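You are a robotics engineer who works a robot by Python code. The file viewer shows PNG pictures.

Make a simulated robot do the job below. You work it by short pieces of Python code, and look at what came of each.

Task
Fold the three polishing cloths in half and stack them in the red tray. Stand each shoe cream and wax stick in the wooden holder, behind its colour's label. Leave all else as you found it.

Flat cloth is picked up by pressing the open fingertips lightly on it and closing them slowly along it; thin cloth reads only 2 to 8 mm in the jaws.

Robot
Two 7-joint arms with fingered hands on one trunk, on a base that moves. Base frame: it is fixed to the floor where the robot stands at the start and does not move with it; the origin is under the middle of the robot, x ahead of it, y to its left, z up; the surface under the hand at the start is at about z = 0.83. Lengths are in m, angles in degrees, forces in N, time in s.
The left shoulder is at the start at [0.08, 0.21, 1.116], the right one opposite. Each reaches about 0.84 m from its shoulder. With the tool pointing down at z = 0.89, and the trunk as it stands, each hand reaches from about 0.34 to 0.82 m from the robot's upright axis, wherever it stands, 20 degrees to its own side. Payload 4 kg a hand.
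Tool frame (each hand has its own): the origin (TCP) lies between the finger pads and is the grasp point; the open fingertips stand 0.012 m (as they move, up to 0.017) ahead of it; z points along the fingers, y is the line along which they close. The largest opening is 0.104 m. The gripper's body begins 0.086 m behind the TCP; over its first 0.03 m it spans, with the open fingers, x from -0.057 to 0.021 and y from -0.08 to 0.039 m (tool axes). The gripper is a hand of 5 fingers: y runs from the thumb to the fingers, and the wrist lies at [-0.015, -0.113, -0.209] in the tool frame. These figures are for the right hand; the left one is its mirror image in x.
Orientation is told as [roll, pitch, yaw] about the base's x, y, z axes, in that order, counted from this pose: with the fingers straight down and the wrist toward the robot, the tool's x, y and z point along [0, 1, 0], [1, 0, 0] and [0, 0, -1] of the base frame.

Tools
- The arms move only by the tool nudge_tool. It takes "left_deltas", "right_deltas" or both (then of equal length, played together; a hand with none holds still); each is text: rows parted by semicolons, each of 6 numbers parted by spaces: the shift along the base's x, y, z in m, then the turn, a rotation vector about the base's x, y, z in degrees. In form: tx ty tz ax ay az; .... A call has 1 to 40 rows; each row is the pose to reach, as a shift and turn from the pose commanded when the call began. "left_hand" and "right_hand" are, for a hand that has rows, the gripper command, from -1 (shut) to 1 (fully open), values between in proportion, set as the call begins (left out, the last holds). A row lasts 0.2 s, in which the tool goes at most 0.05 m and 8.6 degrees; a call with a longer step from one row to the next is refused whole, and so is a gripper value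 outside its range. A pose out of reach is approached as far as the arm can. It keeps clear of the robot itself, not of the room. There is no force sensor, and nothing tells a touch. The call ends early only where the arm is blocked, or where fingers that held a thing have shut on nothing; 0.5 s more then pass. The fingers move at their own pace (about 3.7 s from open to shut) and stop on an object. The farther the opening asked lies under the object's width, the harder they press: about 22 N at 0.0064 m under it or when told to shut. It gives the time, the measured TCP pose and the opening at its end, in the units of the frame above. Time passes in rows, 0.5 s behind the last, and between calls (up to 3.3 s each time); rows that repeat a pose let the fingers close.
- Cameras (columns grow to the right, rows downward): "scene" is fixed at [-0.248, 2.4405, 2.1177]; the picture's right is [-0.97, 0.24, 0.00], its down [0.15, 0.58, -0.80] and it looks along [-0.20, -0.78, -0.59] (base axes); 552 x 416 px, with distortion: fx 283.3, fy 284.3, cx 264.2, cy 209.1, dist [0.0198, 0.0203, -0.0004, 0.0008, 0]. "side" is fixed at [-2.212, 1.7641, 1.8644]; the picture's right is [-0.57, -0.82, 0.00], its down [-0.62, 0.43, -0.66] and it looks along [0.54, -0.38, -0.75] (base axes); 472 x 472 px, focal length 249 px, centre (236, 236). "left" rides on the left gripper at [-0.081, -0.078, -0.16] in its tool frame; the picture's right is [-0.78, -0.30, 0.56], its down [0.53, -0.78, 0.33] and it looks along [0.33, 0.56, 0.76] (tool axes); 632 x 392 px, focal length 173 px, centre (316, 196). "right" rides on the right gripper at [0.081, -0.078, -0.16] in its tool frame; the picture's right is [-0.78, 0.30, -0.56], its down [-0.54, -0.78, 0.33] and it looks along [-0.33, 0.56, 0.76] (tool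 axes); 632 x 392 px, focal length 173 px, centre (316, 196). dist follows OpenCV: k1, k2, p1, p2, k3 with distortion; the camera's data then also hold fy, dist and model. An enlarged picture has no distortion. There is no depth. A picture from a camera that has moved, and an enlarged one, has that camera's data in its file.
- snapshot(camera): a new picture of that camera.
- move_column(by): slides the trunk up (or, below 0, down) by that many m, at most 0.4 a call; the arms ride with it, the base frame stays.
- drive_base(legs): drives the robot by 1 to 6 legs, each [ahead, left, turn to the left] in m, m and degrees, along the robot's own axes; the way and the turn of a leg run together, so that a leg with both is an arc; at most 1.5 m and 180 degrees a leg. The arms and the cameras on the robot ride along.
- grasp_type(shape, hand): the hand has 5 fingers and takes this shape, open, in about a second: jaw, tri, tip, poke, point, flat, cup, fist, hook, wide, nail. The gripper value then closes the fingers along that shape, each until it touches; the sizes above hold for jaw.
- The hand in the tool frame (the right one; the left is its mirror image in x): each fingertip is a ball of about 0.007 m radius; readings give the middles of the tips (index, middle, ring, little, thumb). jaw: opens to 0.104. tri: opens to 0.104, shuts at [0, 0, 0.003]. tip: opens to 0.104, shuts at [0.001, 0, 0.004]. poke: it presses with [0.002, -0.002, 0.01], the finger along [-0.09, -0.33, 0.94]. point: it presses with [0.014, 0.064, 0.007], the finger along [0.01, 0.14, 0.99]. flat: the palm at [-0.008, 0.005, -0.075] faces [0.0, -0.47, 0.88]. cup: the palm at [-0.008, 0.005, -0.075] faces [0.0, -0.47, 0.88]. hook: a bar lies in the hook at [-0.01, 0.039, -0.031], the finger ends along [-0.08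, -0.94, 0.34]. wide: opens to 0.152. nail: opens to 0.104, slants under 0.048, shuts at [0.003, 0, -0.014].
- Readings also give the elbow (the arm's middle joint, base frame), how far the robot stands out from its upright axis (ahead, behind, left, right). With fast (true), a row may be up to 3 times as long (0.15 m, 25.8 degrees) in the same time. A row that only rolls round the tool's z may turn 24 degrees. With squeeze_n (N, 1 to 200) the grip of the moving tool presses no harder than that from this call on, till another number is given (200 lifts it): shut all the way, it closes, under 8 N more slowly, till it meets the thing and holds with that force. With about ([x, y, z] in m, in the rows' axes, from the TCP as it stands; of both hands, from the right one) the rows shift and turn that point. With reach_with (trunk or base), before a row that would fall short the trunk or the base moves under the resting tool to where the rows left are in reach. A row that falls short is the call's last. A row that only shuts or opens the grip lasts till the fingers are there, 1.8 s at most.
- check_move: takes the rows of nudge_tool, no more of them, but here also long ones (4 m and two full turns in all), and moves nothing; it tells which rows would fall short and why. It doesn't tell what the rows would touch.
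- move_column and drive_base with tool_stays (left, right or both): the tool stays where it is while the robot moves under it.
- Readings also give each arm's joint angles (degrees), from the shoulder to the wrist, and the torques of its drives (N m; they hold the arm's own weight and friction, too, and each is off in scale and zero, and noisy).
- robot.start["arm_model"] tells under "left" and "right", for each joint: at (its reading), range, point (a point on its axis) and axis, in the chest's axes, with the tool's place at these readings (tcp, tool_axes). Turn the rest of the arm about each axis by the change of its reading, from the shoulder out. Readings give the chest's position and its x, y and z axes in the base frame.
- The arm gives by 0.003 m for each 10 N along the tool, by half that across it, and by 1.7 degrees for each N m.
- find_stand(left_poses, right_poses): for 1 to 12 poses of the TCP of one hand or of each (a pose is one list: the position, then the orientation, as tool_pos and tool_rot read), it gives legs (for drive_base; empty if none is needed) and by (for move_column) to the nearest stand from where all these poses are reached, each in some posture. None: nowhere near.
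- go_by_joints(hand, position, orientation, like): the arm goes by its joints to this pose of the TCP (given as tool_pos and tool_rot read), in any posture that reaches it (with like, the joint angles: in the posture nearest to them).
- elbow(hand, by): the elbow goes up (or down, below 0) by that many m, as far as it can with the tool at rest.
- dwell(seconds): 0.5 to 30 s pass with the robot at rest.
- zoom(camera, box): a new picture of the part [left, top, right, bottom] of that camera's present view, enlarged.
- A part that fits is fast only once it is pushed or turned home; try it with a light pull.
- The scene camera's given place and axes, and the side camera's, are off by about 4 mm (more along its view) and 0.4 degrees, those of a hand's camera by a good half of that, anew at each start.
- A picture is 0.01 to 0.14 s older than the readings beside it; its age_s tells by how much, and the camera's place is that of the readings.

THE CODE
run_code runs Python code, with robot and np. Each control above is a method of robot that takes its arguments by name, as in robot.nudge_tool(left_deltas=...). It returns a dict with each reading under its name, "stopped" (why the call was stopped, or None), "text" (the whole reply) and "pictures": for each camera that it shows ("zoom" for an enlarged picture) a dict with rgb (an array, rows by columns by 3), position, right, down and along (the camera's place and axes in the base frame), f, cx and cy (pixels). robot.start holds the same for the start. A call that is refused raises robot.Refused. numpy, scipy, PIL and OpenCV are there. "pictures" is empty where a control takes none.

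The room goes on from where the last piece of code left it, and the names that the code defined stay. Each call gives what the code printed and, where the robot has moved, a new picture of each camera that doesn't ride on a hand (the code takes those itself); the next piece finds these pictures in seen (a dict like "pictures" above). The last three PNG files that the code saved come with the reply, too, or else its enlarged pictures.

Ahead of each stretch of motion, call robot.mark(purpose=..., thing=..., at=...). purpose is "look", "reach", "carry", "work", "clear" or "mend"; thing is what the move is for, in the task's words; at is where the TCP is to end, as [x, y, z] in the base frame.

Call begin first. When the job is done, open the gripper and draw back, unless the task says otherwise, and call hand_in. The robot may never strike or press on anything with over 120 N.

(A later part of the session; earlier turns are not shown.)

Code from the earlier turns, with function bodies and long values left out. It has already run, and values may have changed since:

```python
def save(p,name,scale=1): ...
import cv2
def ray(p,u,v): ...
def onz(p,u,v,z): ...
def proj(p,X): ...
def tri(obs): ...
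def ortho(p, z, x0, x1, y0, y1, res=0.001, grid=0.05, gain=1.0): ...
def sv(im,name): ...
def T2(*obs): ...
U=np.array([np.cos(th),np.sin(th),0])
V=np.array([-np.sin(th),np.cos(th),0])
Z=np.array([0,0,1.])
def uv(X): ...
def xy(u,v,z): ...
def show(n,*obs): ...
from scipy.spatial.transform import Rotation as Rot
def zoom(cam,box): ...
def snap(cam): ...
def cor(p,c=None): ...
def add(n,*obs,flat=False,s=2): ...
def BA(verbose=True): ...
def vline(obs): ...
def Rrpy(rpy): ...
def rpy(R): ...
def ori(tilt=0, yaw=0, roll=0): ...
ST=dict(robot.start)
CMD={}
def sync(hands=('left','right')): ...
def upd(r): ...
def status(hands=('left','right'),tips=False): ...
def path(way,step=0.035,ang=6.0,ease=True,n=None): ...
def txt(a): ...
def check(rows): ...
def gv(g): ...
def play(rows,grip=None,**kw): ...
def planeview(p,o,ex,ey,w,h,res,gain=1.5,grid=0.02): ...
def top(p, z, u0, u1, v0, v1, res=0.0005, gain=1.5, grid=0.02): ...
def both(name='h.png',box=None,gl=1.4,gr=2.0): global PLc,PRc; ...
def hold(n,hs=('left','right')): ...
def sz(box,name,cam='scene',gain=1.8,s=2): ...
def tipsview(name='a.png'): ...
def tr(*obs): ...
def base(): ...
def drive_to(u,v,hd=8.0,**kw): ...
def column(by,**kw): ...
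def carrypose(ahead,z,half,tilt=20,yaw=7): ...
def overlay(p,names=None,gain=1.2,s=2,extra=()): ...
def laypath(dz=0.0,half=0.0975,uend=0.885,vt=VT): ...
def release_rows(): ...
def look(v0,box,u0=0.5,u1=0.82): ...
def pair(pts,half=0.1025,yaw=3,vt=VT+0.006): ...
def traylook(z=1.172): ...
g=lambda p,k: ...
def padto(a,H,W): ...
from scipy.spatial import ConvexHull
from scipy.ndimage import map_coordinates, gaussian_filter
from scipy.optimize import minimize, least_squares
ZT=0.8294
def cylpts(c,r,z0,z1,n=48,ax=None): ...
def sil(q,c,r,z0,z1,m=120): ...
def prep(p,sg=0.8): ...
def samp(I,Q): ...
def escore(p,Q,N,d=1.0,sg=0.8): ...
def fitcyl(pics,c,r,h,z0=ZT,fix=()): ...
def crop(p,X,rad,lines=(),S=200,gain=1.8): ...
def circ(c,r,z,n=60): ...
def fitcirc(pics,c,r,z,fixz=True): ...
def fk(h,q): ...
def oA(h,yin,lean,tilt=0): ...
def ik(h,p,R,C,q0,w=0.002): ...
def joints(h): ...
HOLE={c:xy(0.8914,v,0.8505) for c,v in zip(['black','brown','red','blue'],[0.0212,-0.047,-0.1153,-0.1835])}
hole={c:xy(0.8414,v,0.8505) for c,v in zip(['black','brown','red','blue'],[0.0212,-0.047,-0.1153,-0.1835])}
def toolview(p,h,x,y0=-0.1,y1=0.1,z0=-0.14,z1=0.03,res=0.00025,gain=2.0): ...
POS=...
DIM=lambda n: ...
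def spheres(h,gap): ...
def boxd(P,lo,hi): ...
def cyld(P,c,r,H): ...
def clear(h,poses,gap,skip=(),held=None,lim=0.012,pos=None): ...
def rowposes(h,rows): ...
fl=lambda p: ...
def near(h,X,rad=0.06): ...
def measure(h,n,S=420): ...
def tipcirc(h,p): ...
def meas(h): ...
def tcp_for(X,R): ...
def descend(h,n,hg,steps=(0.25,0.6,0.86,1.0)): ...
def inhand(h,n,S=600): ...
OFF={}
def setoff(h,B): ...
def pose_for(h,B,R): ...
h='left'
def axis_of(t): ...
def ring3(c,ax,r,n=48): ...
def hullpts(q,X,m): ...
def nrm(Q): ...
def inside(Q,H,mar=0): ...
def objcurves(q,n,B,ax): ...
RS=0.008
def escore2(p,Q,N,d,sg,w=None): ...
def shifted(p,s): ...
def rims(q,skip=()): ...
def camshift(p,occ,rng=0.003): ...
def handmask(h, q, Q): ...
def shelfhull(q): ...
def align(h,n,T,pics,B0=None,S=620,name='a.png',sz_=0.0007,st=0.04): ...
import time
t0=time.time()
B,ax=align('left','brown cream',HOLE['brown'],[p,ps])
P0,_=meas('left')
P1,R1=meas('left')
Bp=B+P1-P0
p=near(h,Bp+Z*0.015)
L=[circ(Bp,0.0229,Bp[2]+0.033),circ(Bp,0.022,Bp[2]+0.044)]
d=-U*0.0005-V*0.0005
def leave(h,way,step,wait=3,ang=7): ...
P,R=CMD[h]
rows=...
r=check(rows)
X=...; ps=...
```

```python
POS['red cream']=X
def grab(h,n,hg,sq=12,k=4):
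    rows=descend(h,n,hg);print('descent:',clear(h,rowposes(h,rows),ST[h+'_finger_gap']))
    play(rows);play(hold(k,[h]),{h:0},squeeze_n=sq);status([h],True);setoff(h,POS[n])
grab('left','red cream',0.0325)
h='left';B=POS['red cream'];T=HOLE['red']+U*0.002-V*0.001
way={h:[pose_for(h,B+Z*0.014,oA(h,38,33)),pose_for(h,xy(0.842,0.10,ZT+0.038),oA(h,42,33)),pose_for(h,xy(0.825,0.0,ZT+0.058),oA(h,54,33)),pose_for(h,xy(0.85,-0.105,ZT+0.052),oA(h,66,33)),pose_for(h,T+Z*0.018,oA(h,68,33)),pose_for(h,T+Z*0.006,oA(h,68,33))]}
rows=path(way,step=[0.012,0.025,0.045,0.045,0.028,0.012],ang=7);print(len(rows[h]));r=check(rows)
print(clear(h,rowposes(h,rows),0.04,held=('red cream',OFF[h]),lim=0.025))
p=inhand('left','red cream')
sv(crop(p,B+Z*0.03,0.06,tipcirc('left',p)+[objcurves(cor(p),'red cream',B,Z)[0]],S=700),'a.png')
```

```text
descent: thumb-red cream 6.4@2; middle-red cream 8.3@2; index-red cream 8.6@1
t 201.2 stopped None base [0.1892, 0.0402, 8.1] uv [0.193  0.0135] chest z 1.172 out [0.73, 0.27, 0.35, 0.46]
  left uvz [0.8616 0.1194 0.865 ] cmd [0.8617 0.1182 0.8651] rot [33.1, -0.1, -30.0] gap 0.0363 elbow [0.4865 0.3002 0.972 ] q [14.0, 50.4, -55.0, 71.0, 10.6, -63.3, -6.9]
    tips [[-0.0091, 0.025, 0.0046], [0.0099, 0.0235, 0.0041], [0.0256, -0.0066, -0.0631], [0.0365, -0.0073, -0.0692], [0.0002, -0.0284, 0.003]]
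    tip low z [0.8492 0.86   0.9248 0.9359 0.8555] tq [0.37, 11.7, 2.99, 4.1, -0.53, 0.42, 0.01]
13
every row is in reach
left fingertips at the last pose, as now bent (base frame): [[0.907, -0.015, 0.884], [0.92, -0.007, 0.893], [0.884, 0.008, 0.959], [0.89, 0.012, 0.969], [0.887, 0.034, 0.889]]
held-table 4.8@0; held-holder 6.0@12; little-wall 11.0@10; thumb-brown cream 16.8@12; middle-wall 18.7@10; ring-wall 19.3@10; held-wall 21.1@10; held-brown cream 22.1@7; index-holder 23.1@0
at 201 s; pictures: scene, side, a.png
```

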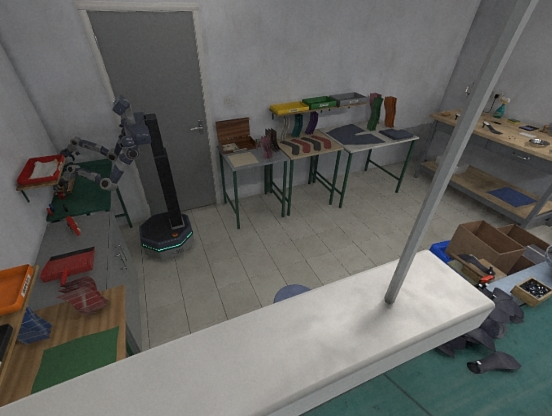

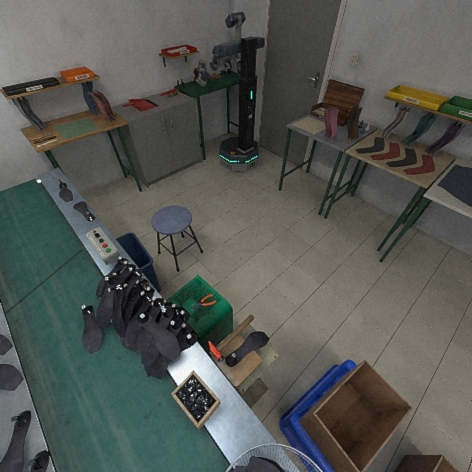

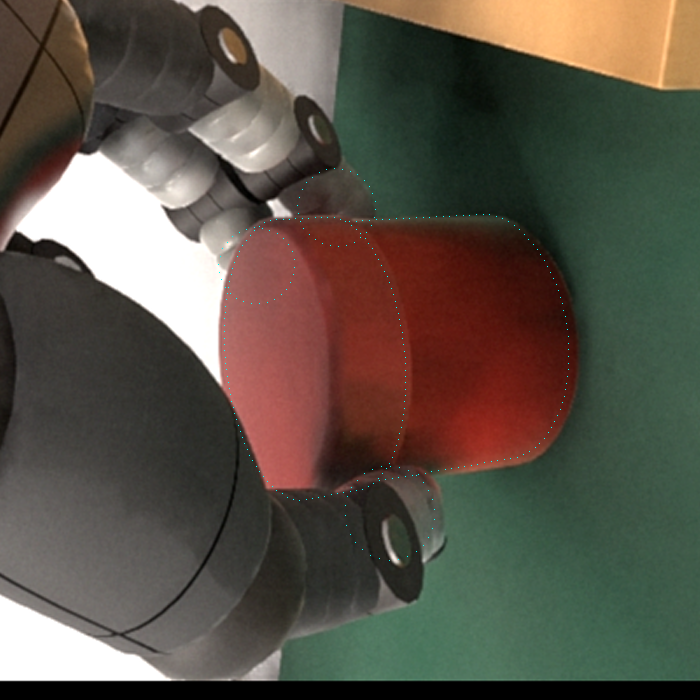

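```python
robot.mark(purpose='carry',thing='red shoe cream',at=fl(pose_for(h,HOLE['red']-Z*0.014,oA(h,68,33))[0]))
play(rows);status(['left'],True)
def szoom(X,w=13,cam='scene'):
    p=seen[cam] if False else snap(cam);c=proj(cor(p),X)
    return zoom(cam,[int(c[0]-w),int(c[1]-w),int(c[0]+w),int(c[1]+w)])
P,R=meas(h);Bp=P+R@OFF[h];print('bottom predicted',uv(Bp))
p=near(h,Bp+Z*0.015);ps=szoom(Bp,16);pd=szoom(Bp,12,'side')
B,ax=align('left','red cream',HOLE['red'],[p,ps])
sv(np.hstack([crop(ps,Bp,0.07,[],S=600),crop(pd,Bp,0.07,[],S=600)]),'b.png')
```

```text
t 204.1 stopped None base [0.1892, 0.0402, 8.1] uv [0.193  0.0135] chest z 1.1712 out [0.73, 0.27, 0.29, 0.46]
  left uvz [ 0.8921 -0.1164  0.8918] cmd [ 0.8917 -0.1169  0.8921] rot [33.0, -0.2, -59.9] gap 0.036 elbow [0.5413 0.1653 1.051 ] q [-16.8, 68.8, -50.4, 34.7, 34.8, -45.1, -32.1]
    tips [[-0.0091, 0.025, 0.0046], [0.0099, 0.0235, 0.0041], [0.0241, -0.0051, -0.065], [0.0377, -0.0058, -0.07], [-0.0001, -0.027, 0.0032]]
    tip low z [0.8761 0.8868 0.9524 0.964  0.882 ] tq [0.51, 15.25, 2.11, 4.02, -0.28, 0.88, 0.08]
bottom predicted [ 0.8939 -0.1159  0.8562]
left shift mm [-0.58  0.79]; scene shift mm [1.25 0.14]; 
fit mm [-6.13  1.    2.62] tilt deg (top toward u, v) [-1.7 -1.5] bottom - hole mm [-3.7  0.4  8.3]
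at 204 s; pictures: scene, side, a.png, b.png
```

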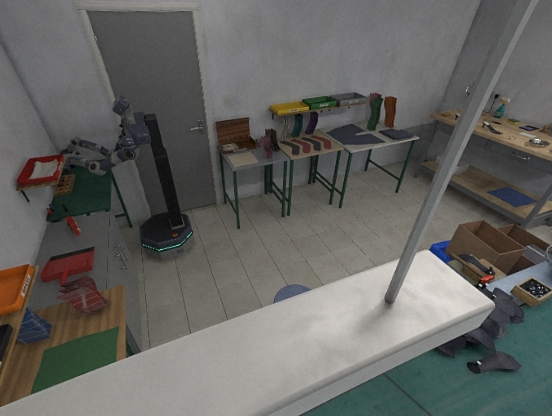

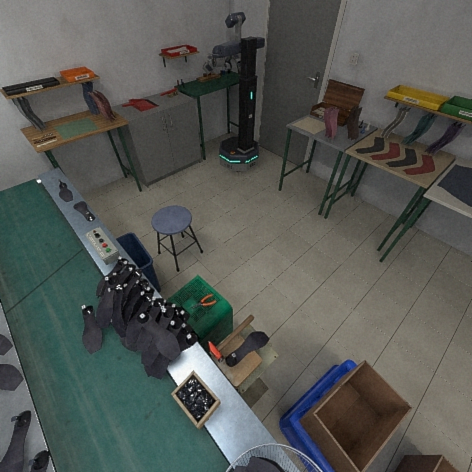

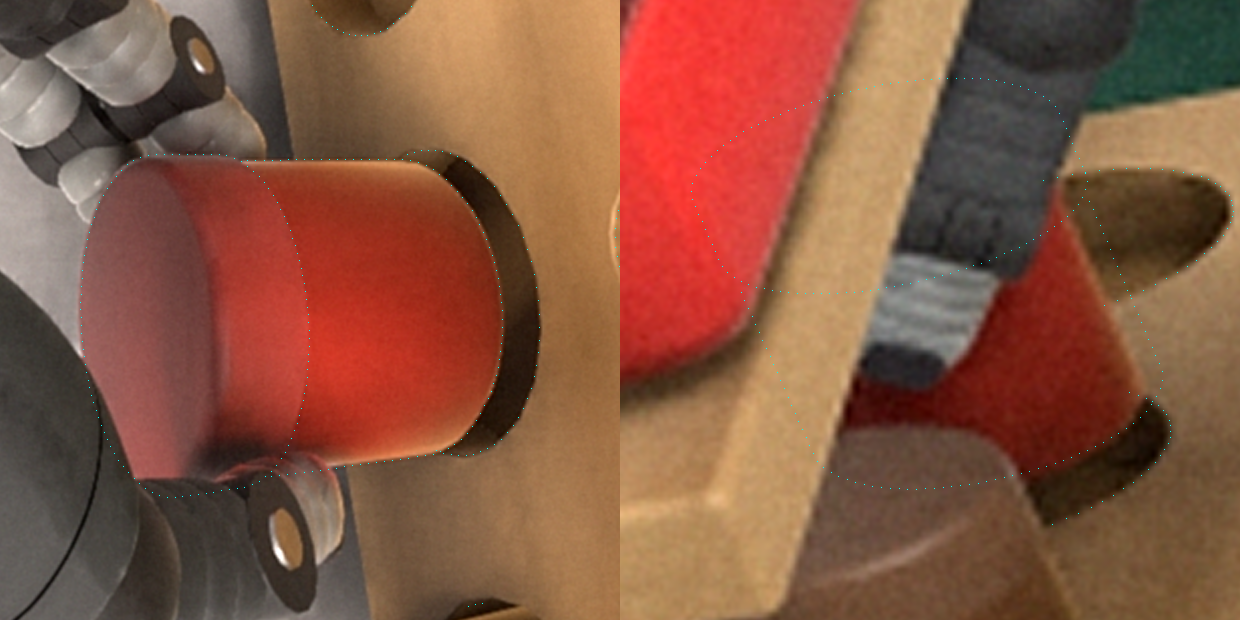

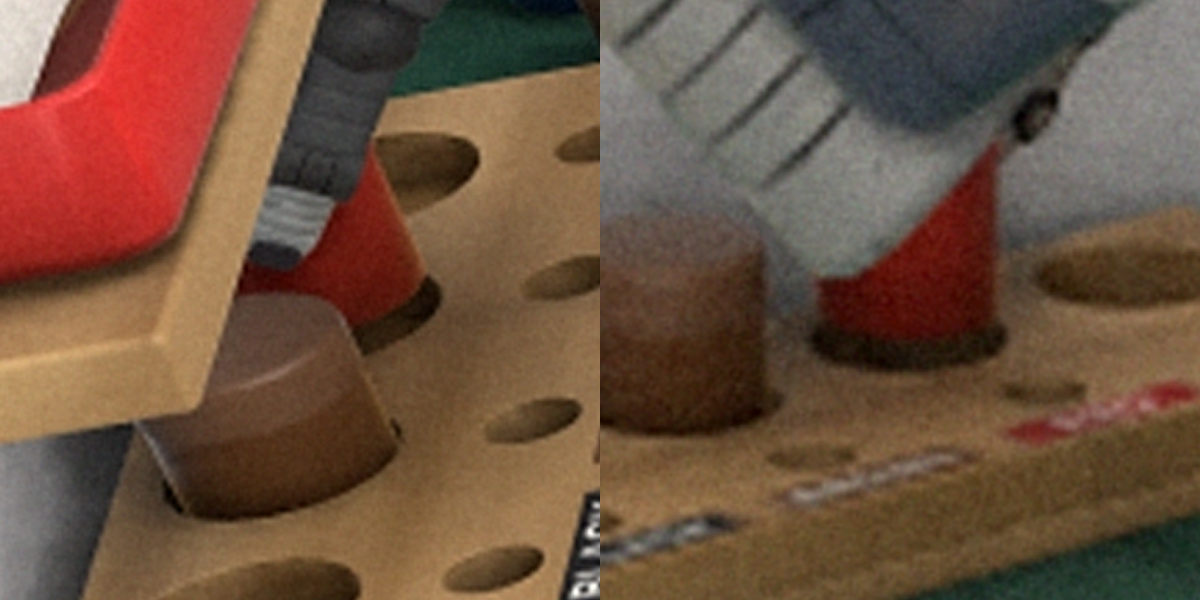

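```python
DM=dict(rb=0.022,rl=0.0229,hl=0.033,H=0.044,rs=0.008,hs=0.057)
def objcurves(q,n,B,ax,D=None):
    D=D or DM
    if 'stick' in n:
        r=D['rs'];Q=hullpts(q,np.vstack([ring3(B+ax*z,ax,r_) for z,r_ in ((0,r-0.0004),(0.0005,r),(D['hs']-0.0005,r),(D['hs'],r-0.0004))]),140);return Q,nrm(Q),Q
    Q1=hullpts(q,np.vstack([ring3(B+ax*z,ax,r) for z,r in ((0,D['rb']-0.0008),(0.001,D['rb']),(D['hl'],D['rb']))]),140)
    Q2=hullpts(q,np.vstack([ring3(B+ax*z,ax,r) for z,r in ((D['hl'],D['rl']),(D['H']-0.001,D['rl']),(D['H'],D['rl']-0.0009))]),120)
    k=~inside(Q1,Q2,1.0)
    return np.vstack([Q1[k],Q2]),np.vstack([nrm(Q1)[k],nrm(Q2)]),hullpts(q,np.vstack([ring3(B,ax,D['rb']),ring3(B+ax*D['H'],ax,D['rl'])]),60)
def setup(h,n,pics,B0):
    qs=[];info=[]
    for p in pics:
        q=cor(p);front=[objcurves(q,m,POS[m],Z)[2] for m in POS if m!=n and np.linalg.norm(POS[m]-q['position'])<np.linalg.norm(B0-q['position']) and (POS[m]-q['position'])@q['along']>0.05]
        occ=[objcurves(q,m,POS[m],Z)[2] for m in POS if m!=n and (POS[m]-q['position'])@q['along']>0.05]+[objcurves(q,n,B0,Z)[2]]
        if p['cam']=='scene': occ.append(shelfhull(q));front.append(shelfhull(q))
        s,Qr,pm=camshift(p,occ);q=shifted(p,s);qs.append(q)
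        M=np.ones(p['rgb'].shape[:2],np.float32)
        for Hh in front: cv2.fillConvexPoly(M,np.round(Hh+s).astype(np.int32),0)
        P,R=meas(h);nm,A=spheres(h,ST[h+'_finger_gap'])
        for n_,a in zip(nm,A):
            c=P+R@a[:3];d=(c-q['position'])@q['along']
            if d>0.03 and n_ in('thumb','index','middle') and np.linalg.norm(c-q['position'])<np.linalg.norm(B0+Z*0.035-q['position'])+0.002: cv2.circle(M,tuple(map(int,proj(q,c))),int((a[3]+0.001)*q['f']/d),0,-1)
        M=cv2.erode(M,np.ones((int(pm)+1,)*2));info.append((Qr,pm,gaussian_filter(M,2)));print(p['cam'],'shift mm',np.round(s/pm,2),end='; ')
    return qs,info
def align(h,n,T,pics,B0=None,S=500,name='a.png',sz_=0.001,st=0.05,dims=()):
    P,R=meas(h);B0=P+R@OFF[h] if B0 is None else B0;qs,info=setup(h,n,pics,B0);nd=len(dims)
    def pose(x):
        D=dict(DM)
        for i,k in enumerate(dims): D[k]+=x[5+i]*5e-4
        return B0+(U*x[0]+V*x[1]+Z*x[2])*1e-3,axis_of(x[3:5]*0.02),D
    W0=[]
    def f(x,k):
        B,ax,D=pose(x);tot=0
        for p,q,(Qr,pm,M) in zip(pics,qs,info):
            Q,N,_=objcurves(q,n,B,ax,D);sg=max(0.8,round(pm*0.15*k,1));w=map_coordinates(M,[Q[:,1],Q[:,0]],order=1);tot+=escore2(p,Q,N,sg*1.2,sg,w)
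        return -tot+0.01*(x[2]*1e-3/sz_)**2+0.01*np.sum((x[3:5]*0.02/st)**2)
    best=None
    for x0 in ([0,0,0,0,0],[-2.5,0,0,1.5,0],[2,0,0,-1,0]):
        x=np.r_[x0,np.zeros(nd)].astype(float)
        for k in (4,2,1):
            s=minimize(f,x,args=(k,),method='Nelder-Mead',options=dict(initial_simplex=np.vstack([x,x+np.eye(5+nd)*(0.3*k+0.1)]),xatol=0.05,fatol=1e-4,maxfev=260+80*nd));x=s.x
        if best is None or s.fun<best[0]: best=(s.fun,x)
    x=best[1];B,ax,D=pose(x)
    print('\nfit mm',np.round(x[:3],2),'tilt deg (top toward u, v)',np.round(np.degrees(x[3:5]*0.02),1),'bottom - hole mm',np.round((uv(B)-uv(T))*1000,1),{k:round(D[k],4) for k in dims})
    ims=[crop(p,B+Z*0.018,0.045,[objcurves(q,n,B,ax,D)[0],Qr],S=S,gain=2.0) for p,q,(Qr,pm,M) in zip(pics,qs,info)]
    sv(np.hstack(ims),name);return B,ax
t0=time.time();B,ax=align('left','red cream',HOLE['red'],[p,ps,pd],dims=('rb','rl','hl','H'));print(time.time()-t0)
```

```text
left shift mm [-0.58  0.79]; scene shift mm [1.25 0.14]; side shift mm [0.6  1.92]; 
fit mm [-2.1   0.8  -0.99] tilt deg (top toward u, v) [ 0.9 -2.5] bottom - hole mm [0.3 0.2 4.7] {'rb': np.float64(0.0224), 'rl': np.float64(0.023), 'hl': np.float64(0.0323), 'H': np.float64(0.0463)}
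11.555452585220337
at 204 s; pictures: a.png
```

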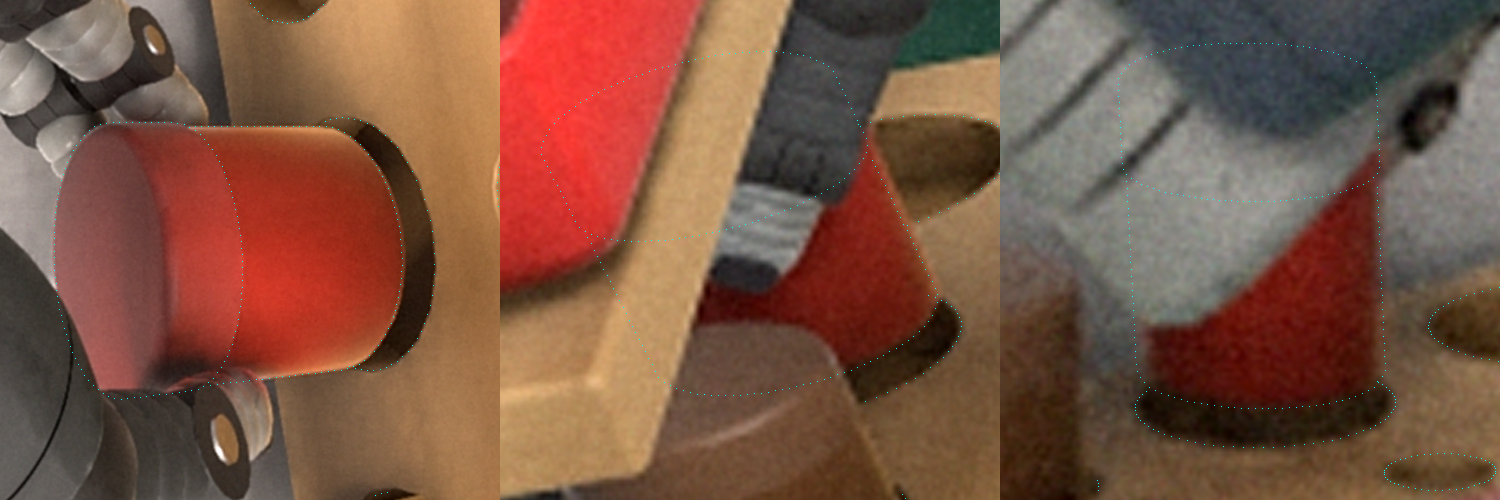

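```python
DM.update(rb=0.0222,rl=0.023,hl=0.0325,H=0.0455)
def insert(h,B,ax,T,depth=0.0145,kt=0.7):
    P,R=meas(h);rv=np.cross(ax,Z)*kt;d=T-B;hgt=-d[2];d=d*[1,1,0];out=[]
    big=np.linalg.norm(d)>0.0008 or np.linalg.norm(rv)>0.03
    seq=([(0.8,0.1*hgt),(1,0.45*hgt),(1,0.85*hgt)] if big else [(0.8,0.3*hgt),(1,0.85*hgt)])+[(1,hgt+0.003),(1,hgt+0.008),(1,hgt+depth-0.002),(1,hgt+depth)]
    for a,b in seq:
        Rr=Rot.from_rotvec(rv*a).as_matrix();out.append(np.r_[B+d*a-Z*b+Rr@(P-B)-P,np.degrees(rv*a)])
    rows={h:np.array(out)};play(rows);P1,_=meas(h)
    e=(uv(P1)-uv(P+rows[h][-1,:3]))*1000;print('lag mm',np.round(e,1),'gap',ST[h+'_finger_gap']);return e
e=insert('left',B,ax,HOLE['red'])
Bs=HOLE['red']-Z*0.015
p=near(h,Bs+Z*0.025);ps=szoom(Bs+Z*0.02,16)
sv(np.hstack([crop(x,Bs+Z*0.03,0.05,[objcurves(cor(x),'red cream',Bs,Z)[0]],S=600) for x in (p,ps)]),'a.png')
```

```text
lag mm [0.1 0.7 0.4] gap 0.036
at 206 s; pictures: scene, side, a.png
```

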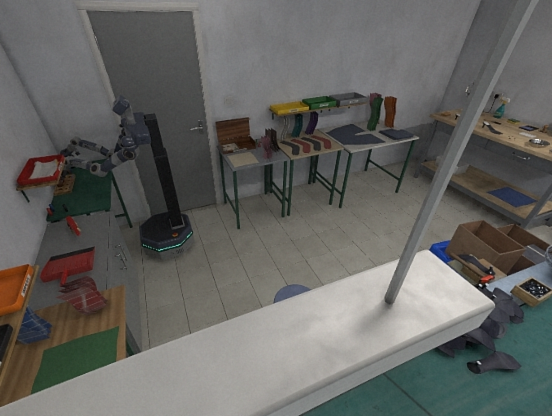

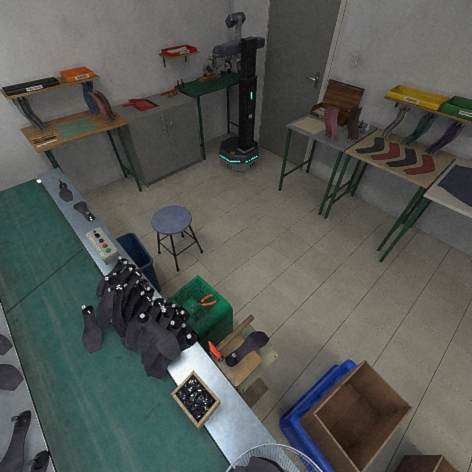

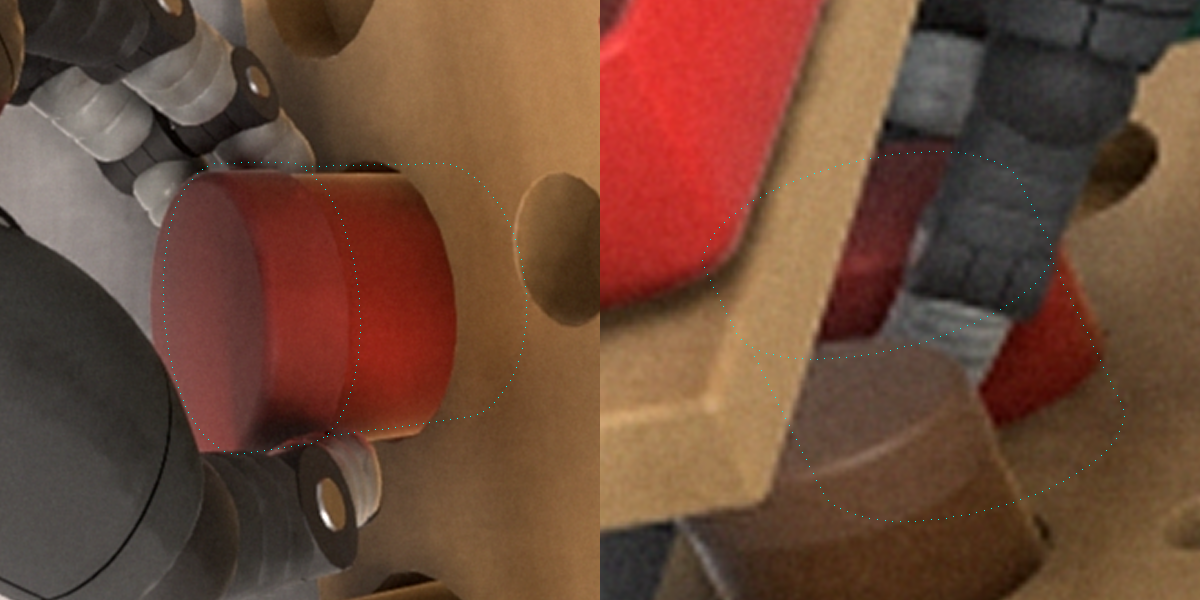

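```python
POS['red cream']=Bs
h='left';P,R=CMD[h]
rl=leave(h,[(P+Z*0.032-U*0.003,R),(xy(0.83,-0.03,0.93),oA(h,62,34)),(xy(0.74,0.15,0.94),oA(h,50,37)),(xy(0.70,0.25,0.935),oA(h,45,38))],[0.018,0.04,0.048,0.045])[h]
n=len(rl);dr=descend('right','black cream',0.0335,steps=(0.15,0.35,0.6,0.85,1.0))['right']
rows={'left':rl,'right':np.vstack([np.zeros((n-len(dr),6)),dr])}
print(n,clear('left',rowposes('left',rows),0.057,lim=0.02),'|',clear('right',rowposes('right',rows),0.06,lim=0.02));r=check(rows)
if 'every row' in r['text']:
    robot.mark(purpose='clear',thing='red shoe cream',at=fl(xy(0.70,0.25,0.935)))
    play(rows,{'left':0.057});status()
    robot.mark(purpose='reach',thing='black shoe cream',at=fl(meas('right')[0]))
    play(hold(4,['right']),{'right':0},squeeze_n=12);status(['right'],True);setoff('right',POS['black cream'])
    p=inhand('right','black cream');B=POS['black cream'];ps=zoom('scene',[42,160,88,205])
    sv(np.hstack([crop(p,B+Z*0.03,0.06,tipcirc('right',p)+[objcurves(cor(p),'black cream',B,Z)[0]],S=600,gain=2.4),crop(ps,HOLE['red'],0.12,[],S=600)]),'a.png')
```

```text
16 thumb-red cream 5.6@3; thumb-brown cream 7.0@0; index-red cream 7.5@0; middle-red cream 7.8@0; index-holder 9.4@0; thumb-holder 11.6@0; little-wall 12.5@0; middle-wall 16.3@0; middle-holder 18.1@0 | index-black cream 6.9@13; middle-black cream 7.4@14; thumb-black cream 9.3@14
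every row is in reach
left fingertips at the last pose, as now bent (base frame): [[0.676, 0.327, 0.926], [0.684, 0.339, 0.937], [0.642, 0.333, 1.001], [0.645, 0.338, 1.013], [0.639, 0.364, 0.933]]
right fingertips at the last pose, as now bent (base frame): [[0.933, -0.267, 0.859], [0.939, -0.281, 0.867], [0.893, -0.286, 0.926], [0.895, -0.292, 0.938], [0.867, -0.302, 0.863]]
t 210.9 stopped None base [0.1892, 0.0402, 8.1] uv [0.193  0.0135] chest z 1.1712 out [0.72, 0.27, 0.41, 0.46]
  left uvz [0.7004 0.2508 0.9344] cmd [0.7   0.25  0.935] rot [37.9, -0.1, -37.0] gap 0.0573 elbow [0.3396 0.3613 0.91  ] q [56.0, 31.0, -62.7, 119.2, 19.3, -79.8, -35.5]
  right uvz [ 0.8524 -0.4085  0.8662] cmd [ 0.8518 -0.4103  0.8662] rot [-28.1, 0.0, 23.0] gap 0.0594 elbow [ 0.4539 -0.2698  0.944 ] q [23.3, 44.6, -5.1, 64.4, 4.8, -63.5, -43.0]
t 213.0 stopped None base [0.1892, 0.0402, 8.1] uv [0.193  0.0135] chest z 1.1712 out [0.72, 0.27, 0.41, 0.46]
  right uvz [ 0.8525 -0.4085  0.8664] cmd [ 0.8518 -0.4103  0.8662] rot [-28.1, 0.0, 23.0] gap 0.0381 elbow [ 0.4539 -0.2698  0.944 ] q [23.3, 44.6, -5.1, 64.4, 4.9, -63.5, -43.0]
    tips [[0.0093, 0.0261, 0.0037], [-0.0091, 0.0252, 0.0045], [-0.0251, -0.0075, -0.0629], [-0.0361, -0.0074, -0.0694], [-0.0002, -0.0288, 0.0026]]
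    tip low z [0.8518 0.8597 0.9267 0.9376 0.8572] tq [-0.54, 13.66, 0.18, 4.91, 0.04, 1.08, 0.06]
at 213 s; pictures: scene, side, a.png
```

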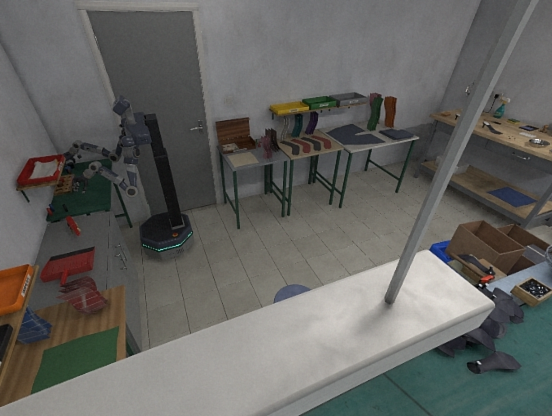

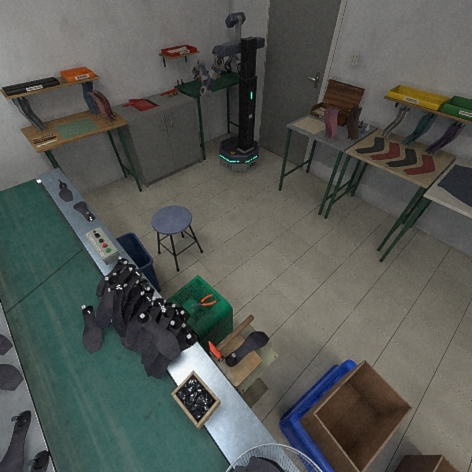

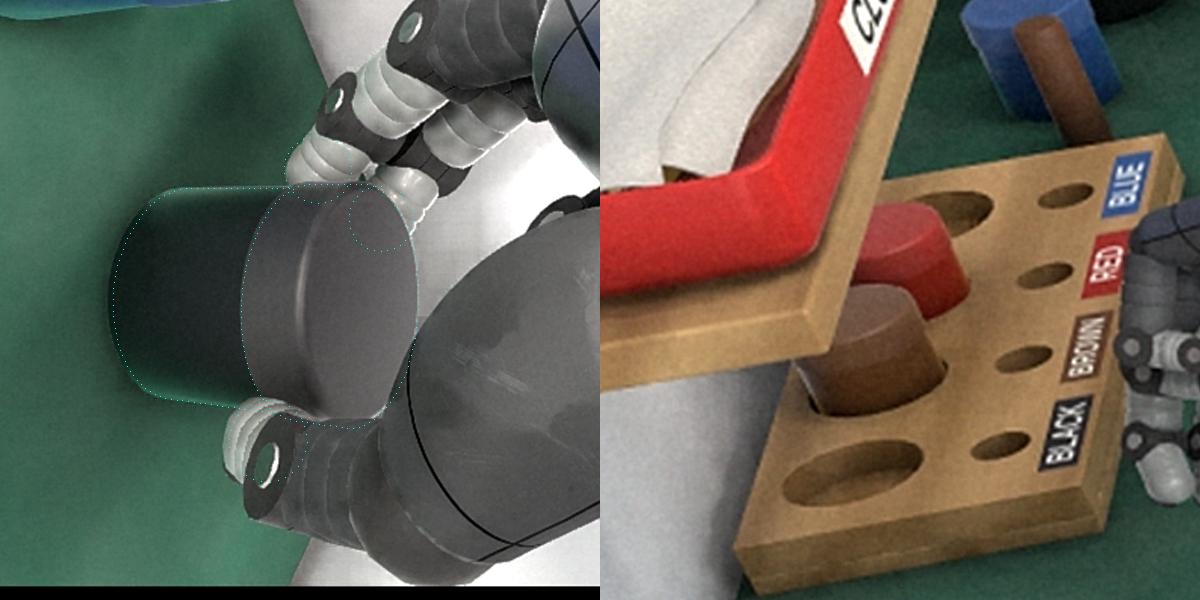

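```python
h='right';B=POS['black cream'];T=HOLE['black']
way={h:[pose_for(h,B+Z*0.016,oA(h,15,28)),pose_for(h,xy(0.825,-0.385,ZT+0.058),oA(h,20,28)),pose_for(h,xy(0.795,-0.26,ZT+0.08),oA(h,35,28)),pose_for(h,xy(0.815,-0.09,ZT+0.075),oA(h,56,28)),pose_for(h,xy(0.862,0.014,ZT+0.058),oA(h,69,28)),pose_for(h,T+Z*0.018,oA(h,72,28)),pose_for(h,T+Z*0.006,oA(h,72,28))]}
rows=path(way,step=[0.014,0.03,0.047,0.047,0.042,0.025,0.012],ang=7);print(len(rows[h]));r=check(rows)
print(clear(h,rowposes(h,rows),0.04,held=('black cream',OFF[h]),lim=0.025))
```

```text
18
every row is in reach
right fingertips at the last pose, as now bent (base frame): [[0.877, 0.173, 0.886], [0.892, 0.17, 0.894], [0.87, 0.141, 0.961], [0.876, 0.14, 0.971], [0.875, 0.118, 0.891]]
held-table 5.1@0; held-holder 6.0@17; little-wall 9.8@15; thumb-brown cream 16.0@17; ring-wall 19.9@15; middle-wall 22.7@15; held-wall 23.1@15; held-brown cream 23.3@12
at 213 s; pictures: scene, side
```

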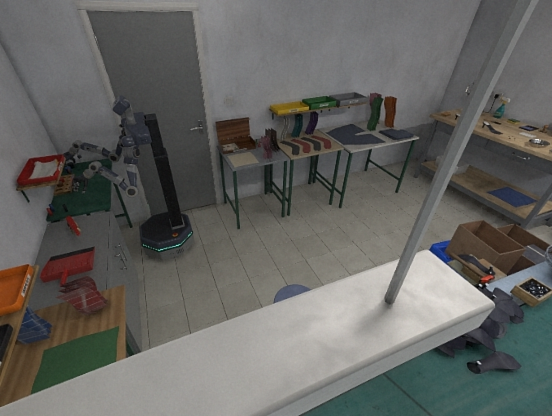

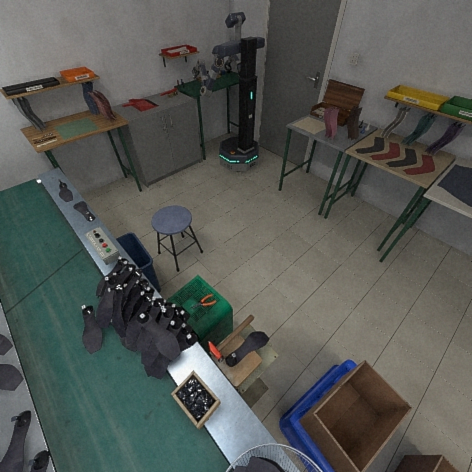

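```python
robot.mark(purpose='carry',thing='black shoe cream',at=fl(pose_for(h,HOLE['black']-Z*0.014,oA(h,72,28))[0]))
play(rows);status([h],True)
def views(h,n,T,**kw):
    P,R=meas(h);Bp=P+R@OFF[h];print('bottom predicted',uv(Bp))
    global VW
    VW=[near(h,Bp+Z*0.015),szoom(Bp,16),szoom(Bp,12,'side')]
    return align(h,n,T,VW,**kw)
B,ax=views('right','black cream',HOLE['black'])
```

```text
t 217.8 stopped None base [0.1892, 0.0402, 8.1] uv [0.193  0.0135] chest z 1.1712 out [0.73, 0.27, 0.41, 0.28]
  right uvz [0.8899 0.0228 0.8933] cmd [0.8891 0.0216 0.8935] rot [-28.1, 0.1, 80.1] gap 0.0366 elbow [ 0.5086 -0.1674  0.985 ] q [-7.0, 55.4, -17.3, 52.5, 29.5, -63.1, -61.8]
    tips [[0.0094, 0.0239, 0.0039], [-0.0091, 0.0252, 0.0045], [-0.0248, -0.0039, -0.0655], [-0.0373, -0.0066, -0.0702], [-0.0001, -0.0274, 0.0031]]
    tip low z [0.8784 0.8866 0.9558 0.9658 0.8837] tq [-0.6, 16.7, 1.15, 4.82, 0.45, 1.2, -0.07]
bottom predicted [0.8923 0.0223 0.8563]
right shift mm [-0.33  0.77]; scene shift mm [1.3  0.26]; side shift mm [-2.1   0.12]; 
fit mm [-2.    1.    0.65] tilt deg (top toward u, v) [-0.2  0.6] bottom - hole mm [-1.2  2.1  6.4] {}
at 218 s; pictures: scene, side, a.png
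```

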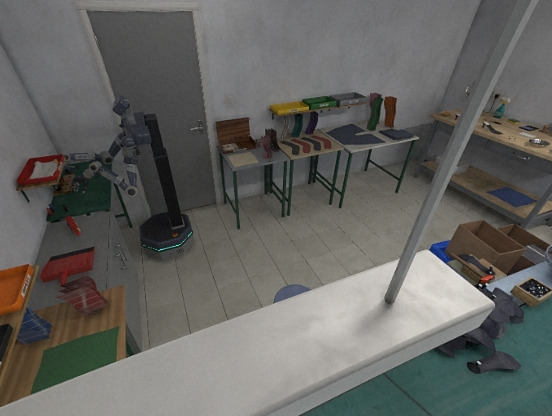

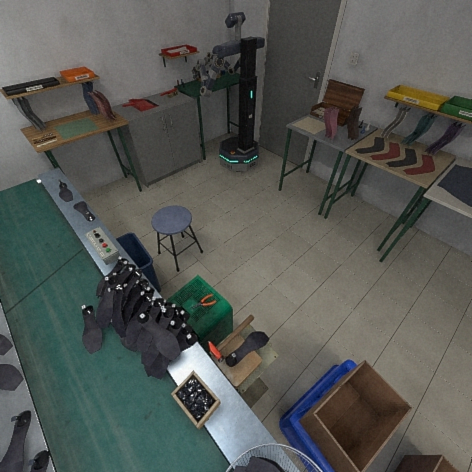

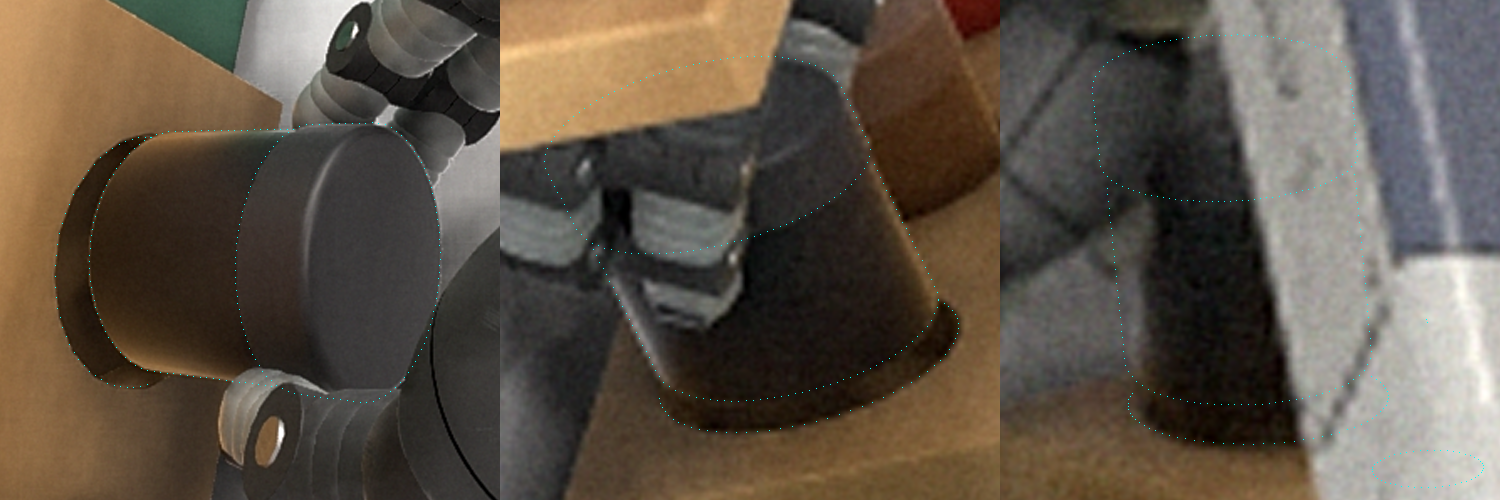

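```python
e=insert('right',B,ax,HOLE['black'])
Bs=HOLE['black']-Z*0.015
def seatview(h,n,Bs,name='a.png'):
    p=near(h,Bs+Z*0.025);ps=szoom(Bs+Z*0.02,16)
    sv(np.hstack([crop(x,Bs+Z*0.03,0.05,[objcurves(cor(x),n,Bs,Z)[0]],S=550,gain=2.2) for x in (p,ps)]),name)
seatview(h,'black cream',Bs)
POS['black cream']=Bs
P,R=CMD[h];Rb_=oA(h,-14,-18)
rows=leave(h,[(P+Z*0.032-U*0.003,R),(xy(0.85,-0.06,0.93),oA(h,55,20)),(xy(0.835,-0.20,0.94),oA(h,20,0)),(xy(0.855,-0.305,0.925),oA(h,-8,-15)),(tcp_for(POS['blue cream']+Z*0.066,Rb_),Rb_)],[0.018,0.04,0.045,0.04,0.02],ang=7.6)
print(len(rows[h]),clear(h,rowposes(h,rows),0.058,lim=0.02));r=check(rows)
print('pick',clear(h,[(tcp_for(POS['blue cream']+Z*0.0335,Rb_),Rb_)],0.058,lim=0.02))
```

```text
lag mm [ 0.1 -0.2  1.9] gap 0.0366
23 thumb-brown cream 2.7@0; index-black cream 5.2@3; middle-black cream 5.9@0; little-wall 8.4@0; index-holder 8.7@0; thumb-black cream 9.0@0; thumb-holder 12.1@0; middle-holder 15.9@0; middle-blue cream 16.9@22; middle-wall 18.2@22; index-wall 18.4@22; ring-wall 18.5@0; thumb-blue cream 19.7@22
every row is in reach
right fingertips at the last pose, as now bent (base frame): [[0.929, -0.192, 0.898], [0.927, -0.209, 0.892], [0.894, -0.242, 0.953], [0.891, -0.255, 0.954], [0.875, -0.195, 0.896]]
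pick thumb-blue cream 6.8@0; index-blue cream 7.7@0; middle-blue cream 7.8@0; middle-wall 18.2@0; index-wall 18.4@0; ring-blue cream 19.9@0
at 219 s; pictures: scene, side, a.png
```

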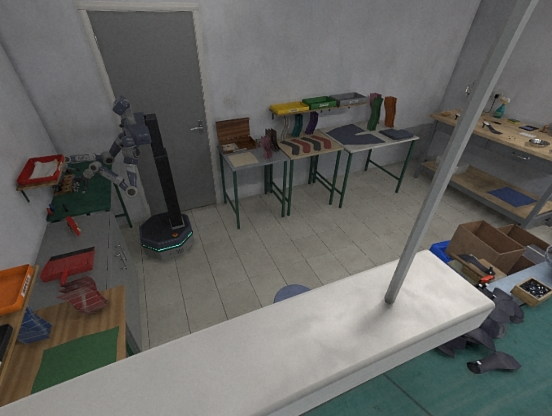

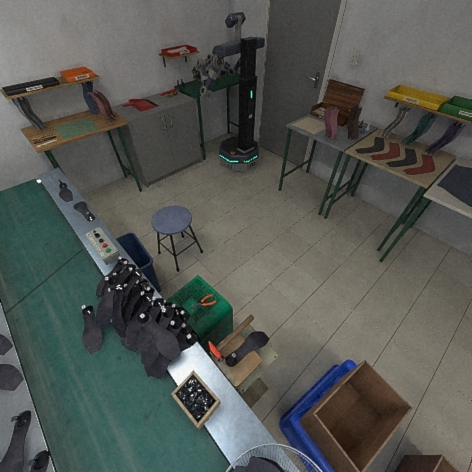

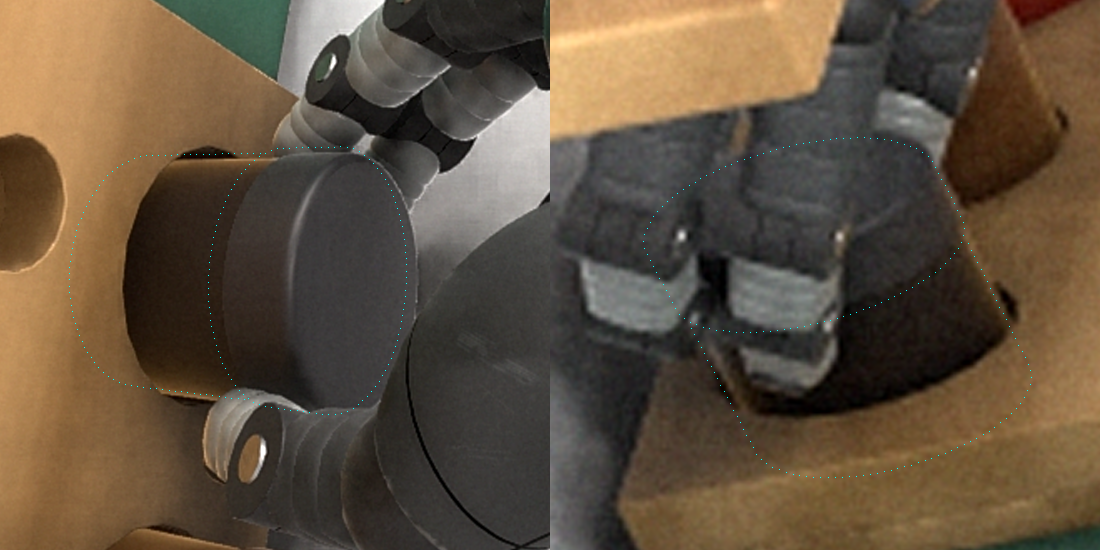

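```python
robot.mark(purpose='reach',thing='blue shoe cream',at=fl(POS['blue cream']+Z*0.036))
play(rows,{h:0.055});status([h],True)
DIM=lambda n:(0.0083,0.057) if 'stick' in n else (0.0225,0.045)
X,i1,pr=measure(h,'blue cream',S=600);ps=zoom('scene',[42,160,88,205])
sv(np.hstack([i1,crop(ps,HOLE['red'],0.12,[],S=600)]),'a.png')
```

```text
t 225.8 stopped None base [0.1892, 0.0402, 8.1] uv [0.193  0.0135] chest z 1.1712 out [0.73, 0.27, 0.41, 0.44]
  right uvz [ 0.8662 -0.3228  0.8988] cmd [ 0.8654 -0.3242  0.8987] rot [17.7, 0.0, -5.9] gap 0.0549 elbow [ 0.4875 -0.2533  0.969 ] q [17.4, 51.6, 8.3, 59.8, 14.4, -76.2, -3.6]
    tips [[0.0095, 0.0343, 0.0048], [-0.0087, 0.0355, 0.0035], [-0.0243, -0.0067, -0.0544], [-0.0369, -0.0084, -0.0625], [-0.0003, -0.0348, 0.0032]]
    tip low z [0.8901 0.8858 0.9362 0.9401 0.8887] tq [-0.98, 15.11, -0.99, 4.76, 0.33, 0.99, 0.04]
blue cream [ 0.8631 -0.3221  0.    ] r 0.0226 shift mm [-2.6  1.1]
at 226 s; pictures: scene, side, a.png
```

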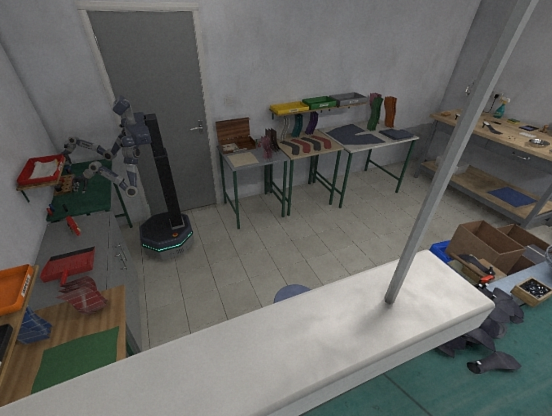

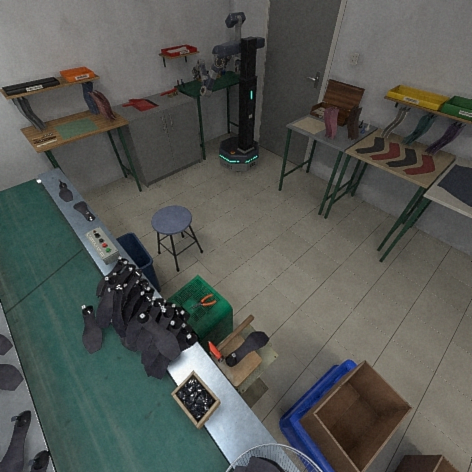

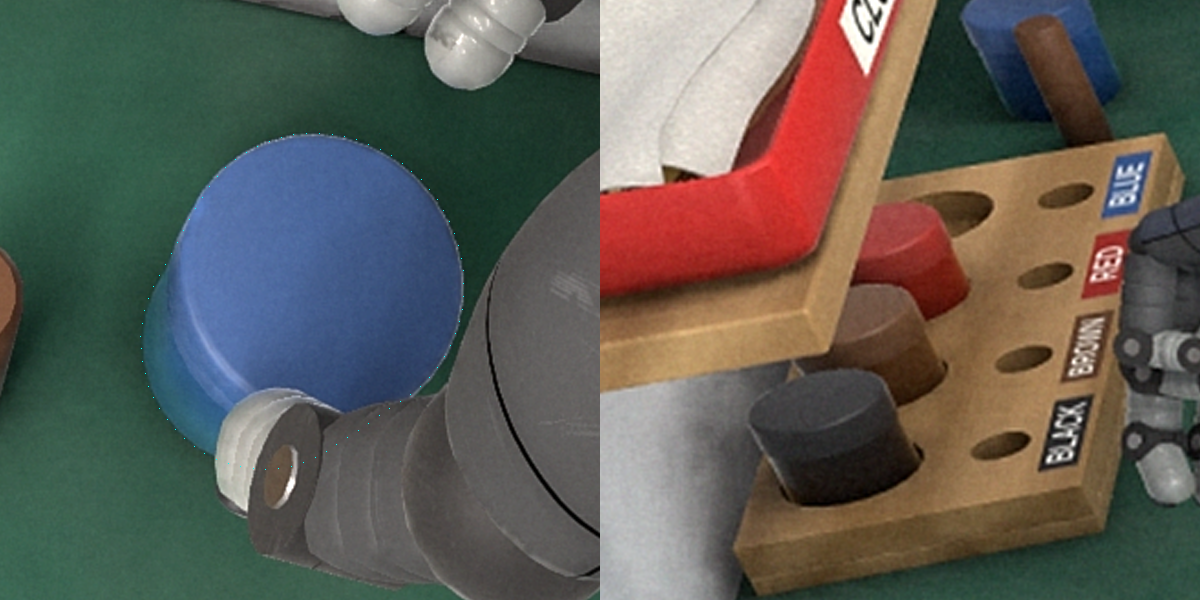

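```python
POS['blue cream']=X
grab('right','blue cream',0.0335)
h='right';B=POS['blue cream'];T=HOLE['blue']+U*0.001-V*0.001
way={h:[pose_for(h,B+Z*0.018,oA(h,-15,-18)),pose_for(h,xy(0.867,-0.318,ZT+0.055),oA(h,-26,-18)),pose_for(h,xy(0.878,-0.27,ZT+0.076),oA(h,-43,-18)),pose_for(h,xy(0.888,-0.205,ZT+0.064),oA(h,-56,-18)),pose_for(h,T+Z*0.022,oA(h,-60,-18)),pose_for(h,T+Z*0.006,oA(h,-60,-18))]}
rows=path(way,step=[0.014,0.028,0.04,0.04,0.025,0.013],ang=7);print(len(rows[h]));r=check(rows)
print(clear(h,rowposes(h,rows),0.04,held=('blue cream',OFF[h]),lim=0.025))
p=inhand('right','blue cream')
sv(crop(p,B+Z*0.03,0.06,tipcirc('right',p)+[objcurves(cor(p),'blue cream',B,Z)[0]],S=700,gain=2.3),'a.png')
```

```text
descent: index-blue cream 5.1@2; thumb-blue cream 5.4@2; middle-blue cream 6.0@1
t 229.0 stopped None base [0.1892, 0.0402, 8.1] uv [0.193  0.0135] chest z 1.1712 out [0.73, 0.27, 0.41, 0.44]
  right uvz [ 0.8632 -0.3232  0.8661] cmd [ 0.8621 -0.3246  0.8662] rot [17.7, 0.0, -5.9] gap 0.0378 elbow [ 0.4767 -0.2508  0.958 ] q [17.4, 48.5, 8.6, 58.6, 15.1, -72.2, -5.3]
    tips [[0.0097, 0.0239, 0.0037], [-0.0093, 0.0251, 0.0043], [-0.0239, -0.0061, -0.0637], [-0.0377, -0.0075, -0.0708], [0.0004, -0.0275, 0.003]]
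    tip low z [0.8585 0.8522 0.9125 0.9151 0.8564] tq [-0.69, 15.38, -0.55, 5.35, 0.52, 0.95, 0.01]
12
every row is in reach
right fingertips at the last pose, as now bent (base frame): [[0.932, -0.072, 0.892], [0.919, -0.082, 0.887], [0.872, -0.079, 0.947], [0.86, -0.087, 0.948], [0.893, -0.035, 0.89]]
held-table 5.2@0; held-holder 6.0@11; index-wall 13.9@9; held-brown stick 15.7@4; thumb-red cream 19.2@11; held-wall 21.8@9; held-red cream 24.6@9
at 229 s; pictures: scene, side, a.png
```

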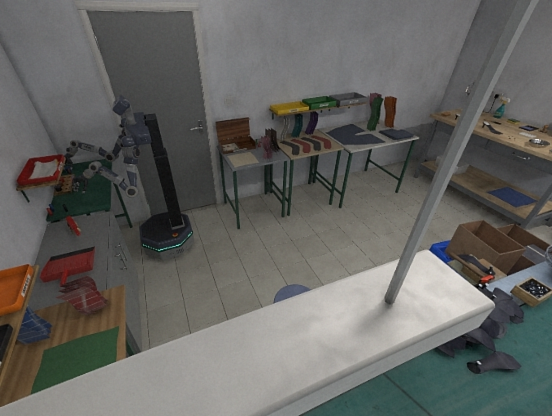

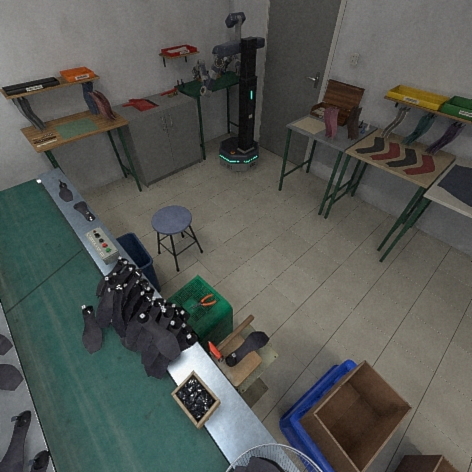

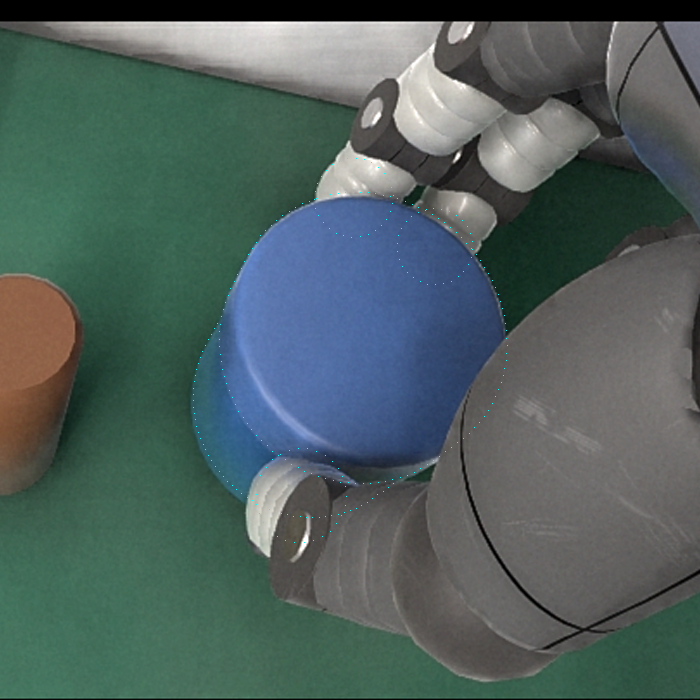

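```python
robot.mark(purpose='carry',thing='blue shoe cream',at=fl(pose_for(h,HOLE['blue']-Z*0.013,oA(h,-60,-18))[0]))
play(rows);status([h],True)
B,ax=views('right','blue cream',HOLE['blue'])
```

```text
t 232.4 stopped None base [0.1892, 0.0402, 8.1] uv [0.193  0.0135] chest z 1.1712 out [0.73, 0.27, 0.41, 0.28]
  right uvz [ 0.892  -0.1839  0.8938] cmd [ 0.8915 -0.1854  0.8932] rot [17.9, -0.1, -51.9] gap 0.0369 elbow [ 0.4917 -0.159   0.966 ] q [-8.0, 50.8, 1.1, 59.6, -28.7, -80.3, 70.4]
    tips [[0.0097, 0.0239, 0.0037], [-0.0093, 0.0251, 0.0043], [-0.025, -0.0035, -0.0658], [-0.0377, -0.0057, -0.0707], [0.0004, -0.0275, 0.003]]
    tip low z [0.8863 0.8799 0.9417 0.9425 0.884 ] tq [-0.43, 14.75, -0.63, 5.36, -0.61, 0.88, -0.04]
bottom predicted [ 0.8928 -0.1831  0.8571]
right shift mm [0.57 2.02]; scene shift mm [1.3  0.37]; side shift mm [-2.7  -0.01]; 
fit mm [1.28 0.04 0.08] tilt deg (top toward u, v) [-0.7  0.2] bottom - hole mm [2.7 0.5 6.7] {}
at 232 s; pictures: scene, side, a.png
```

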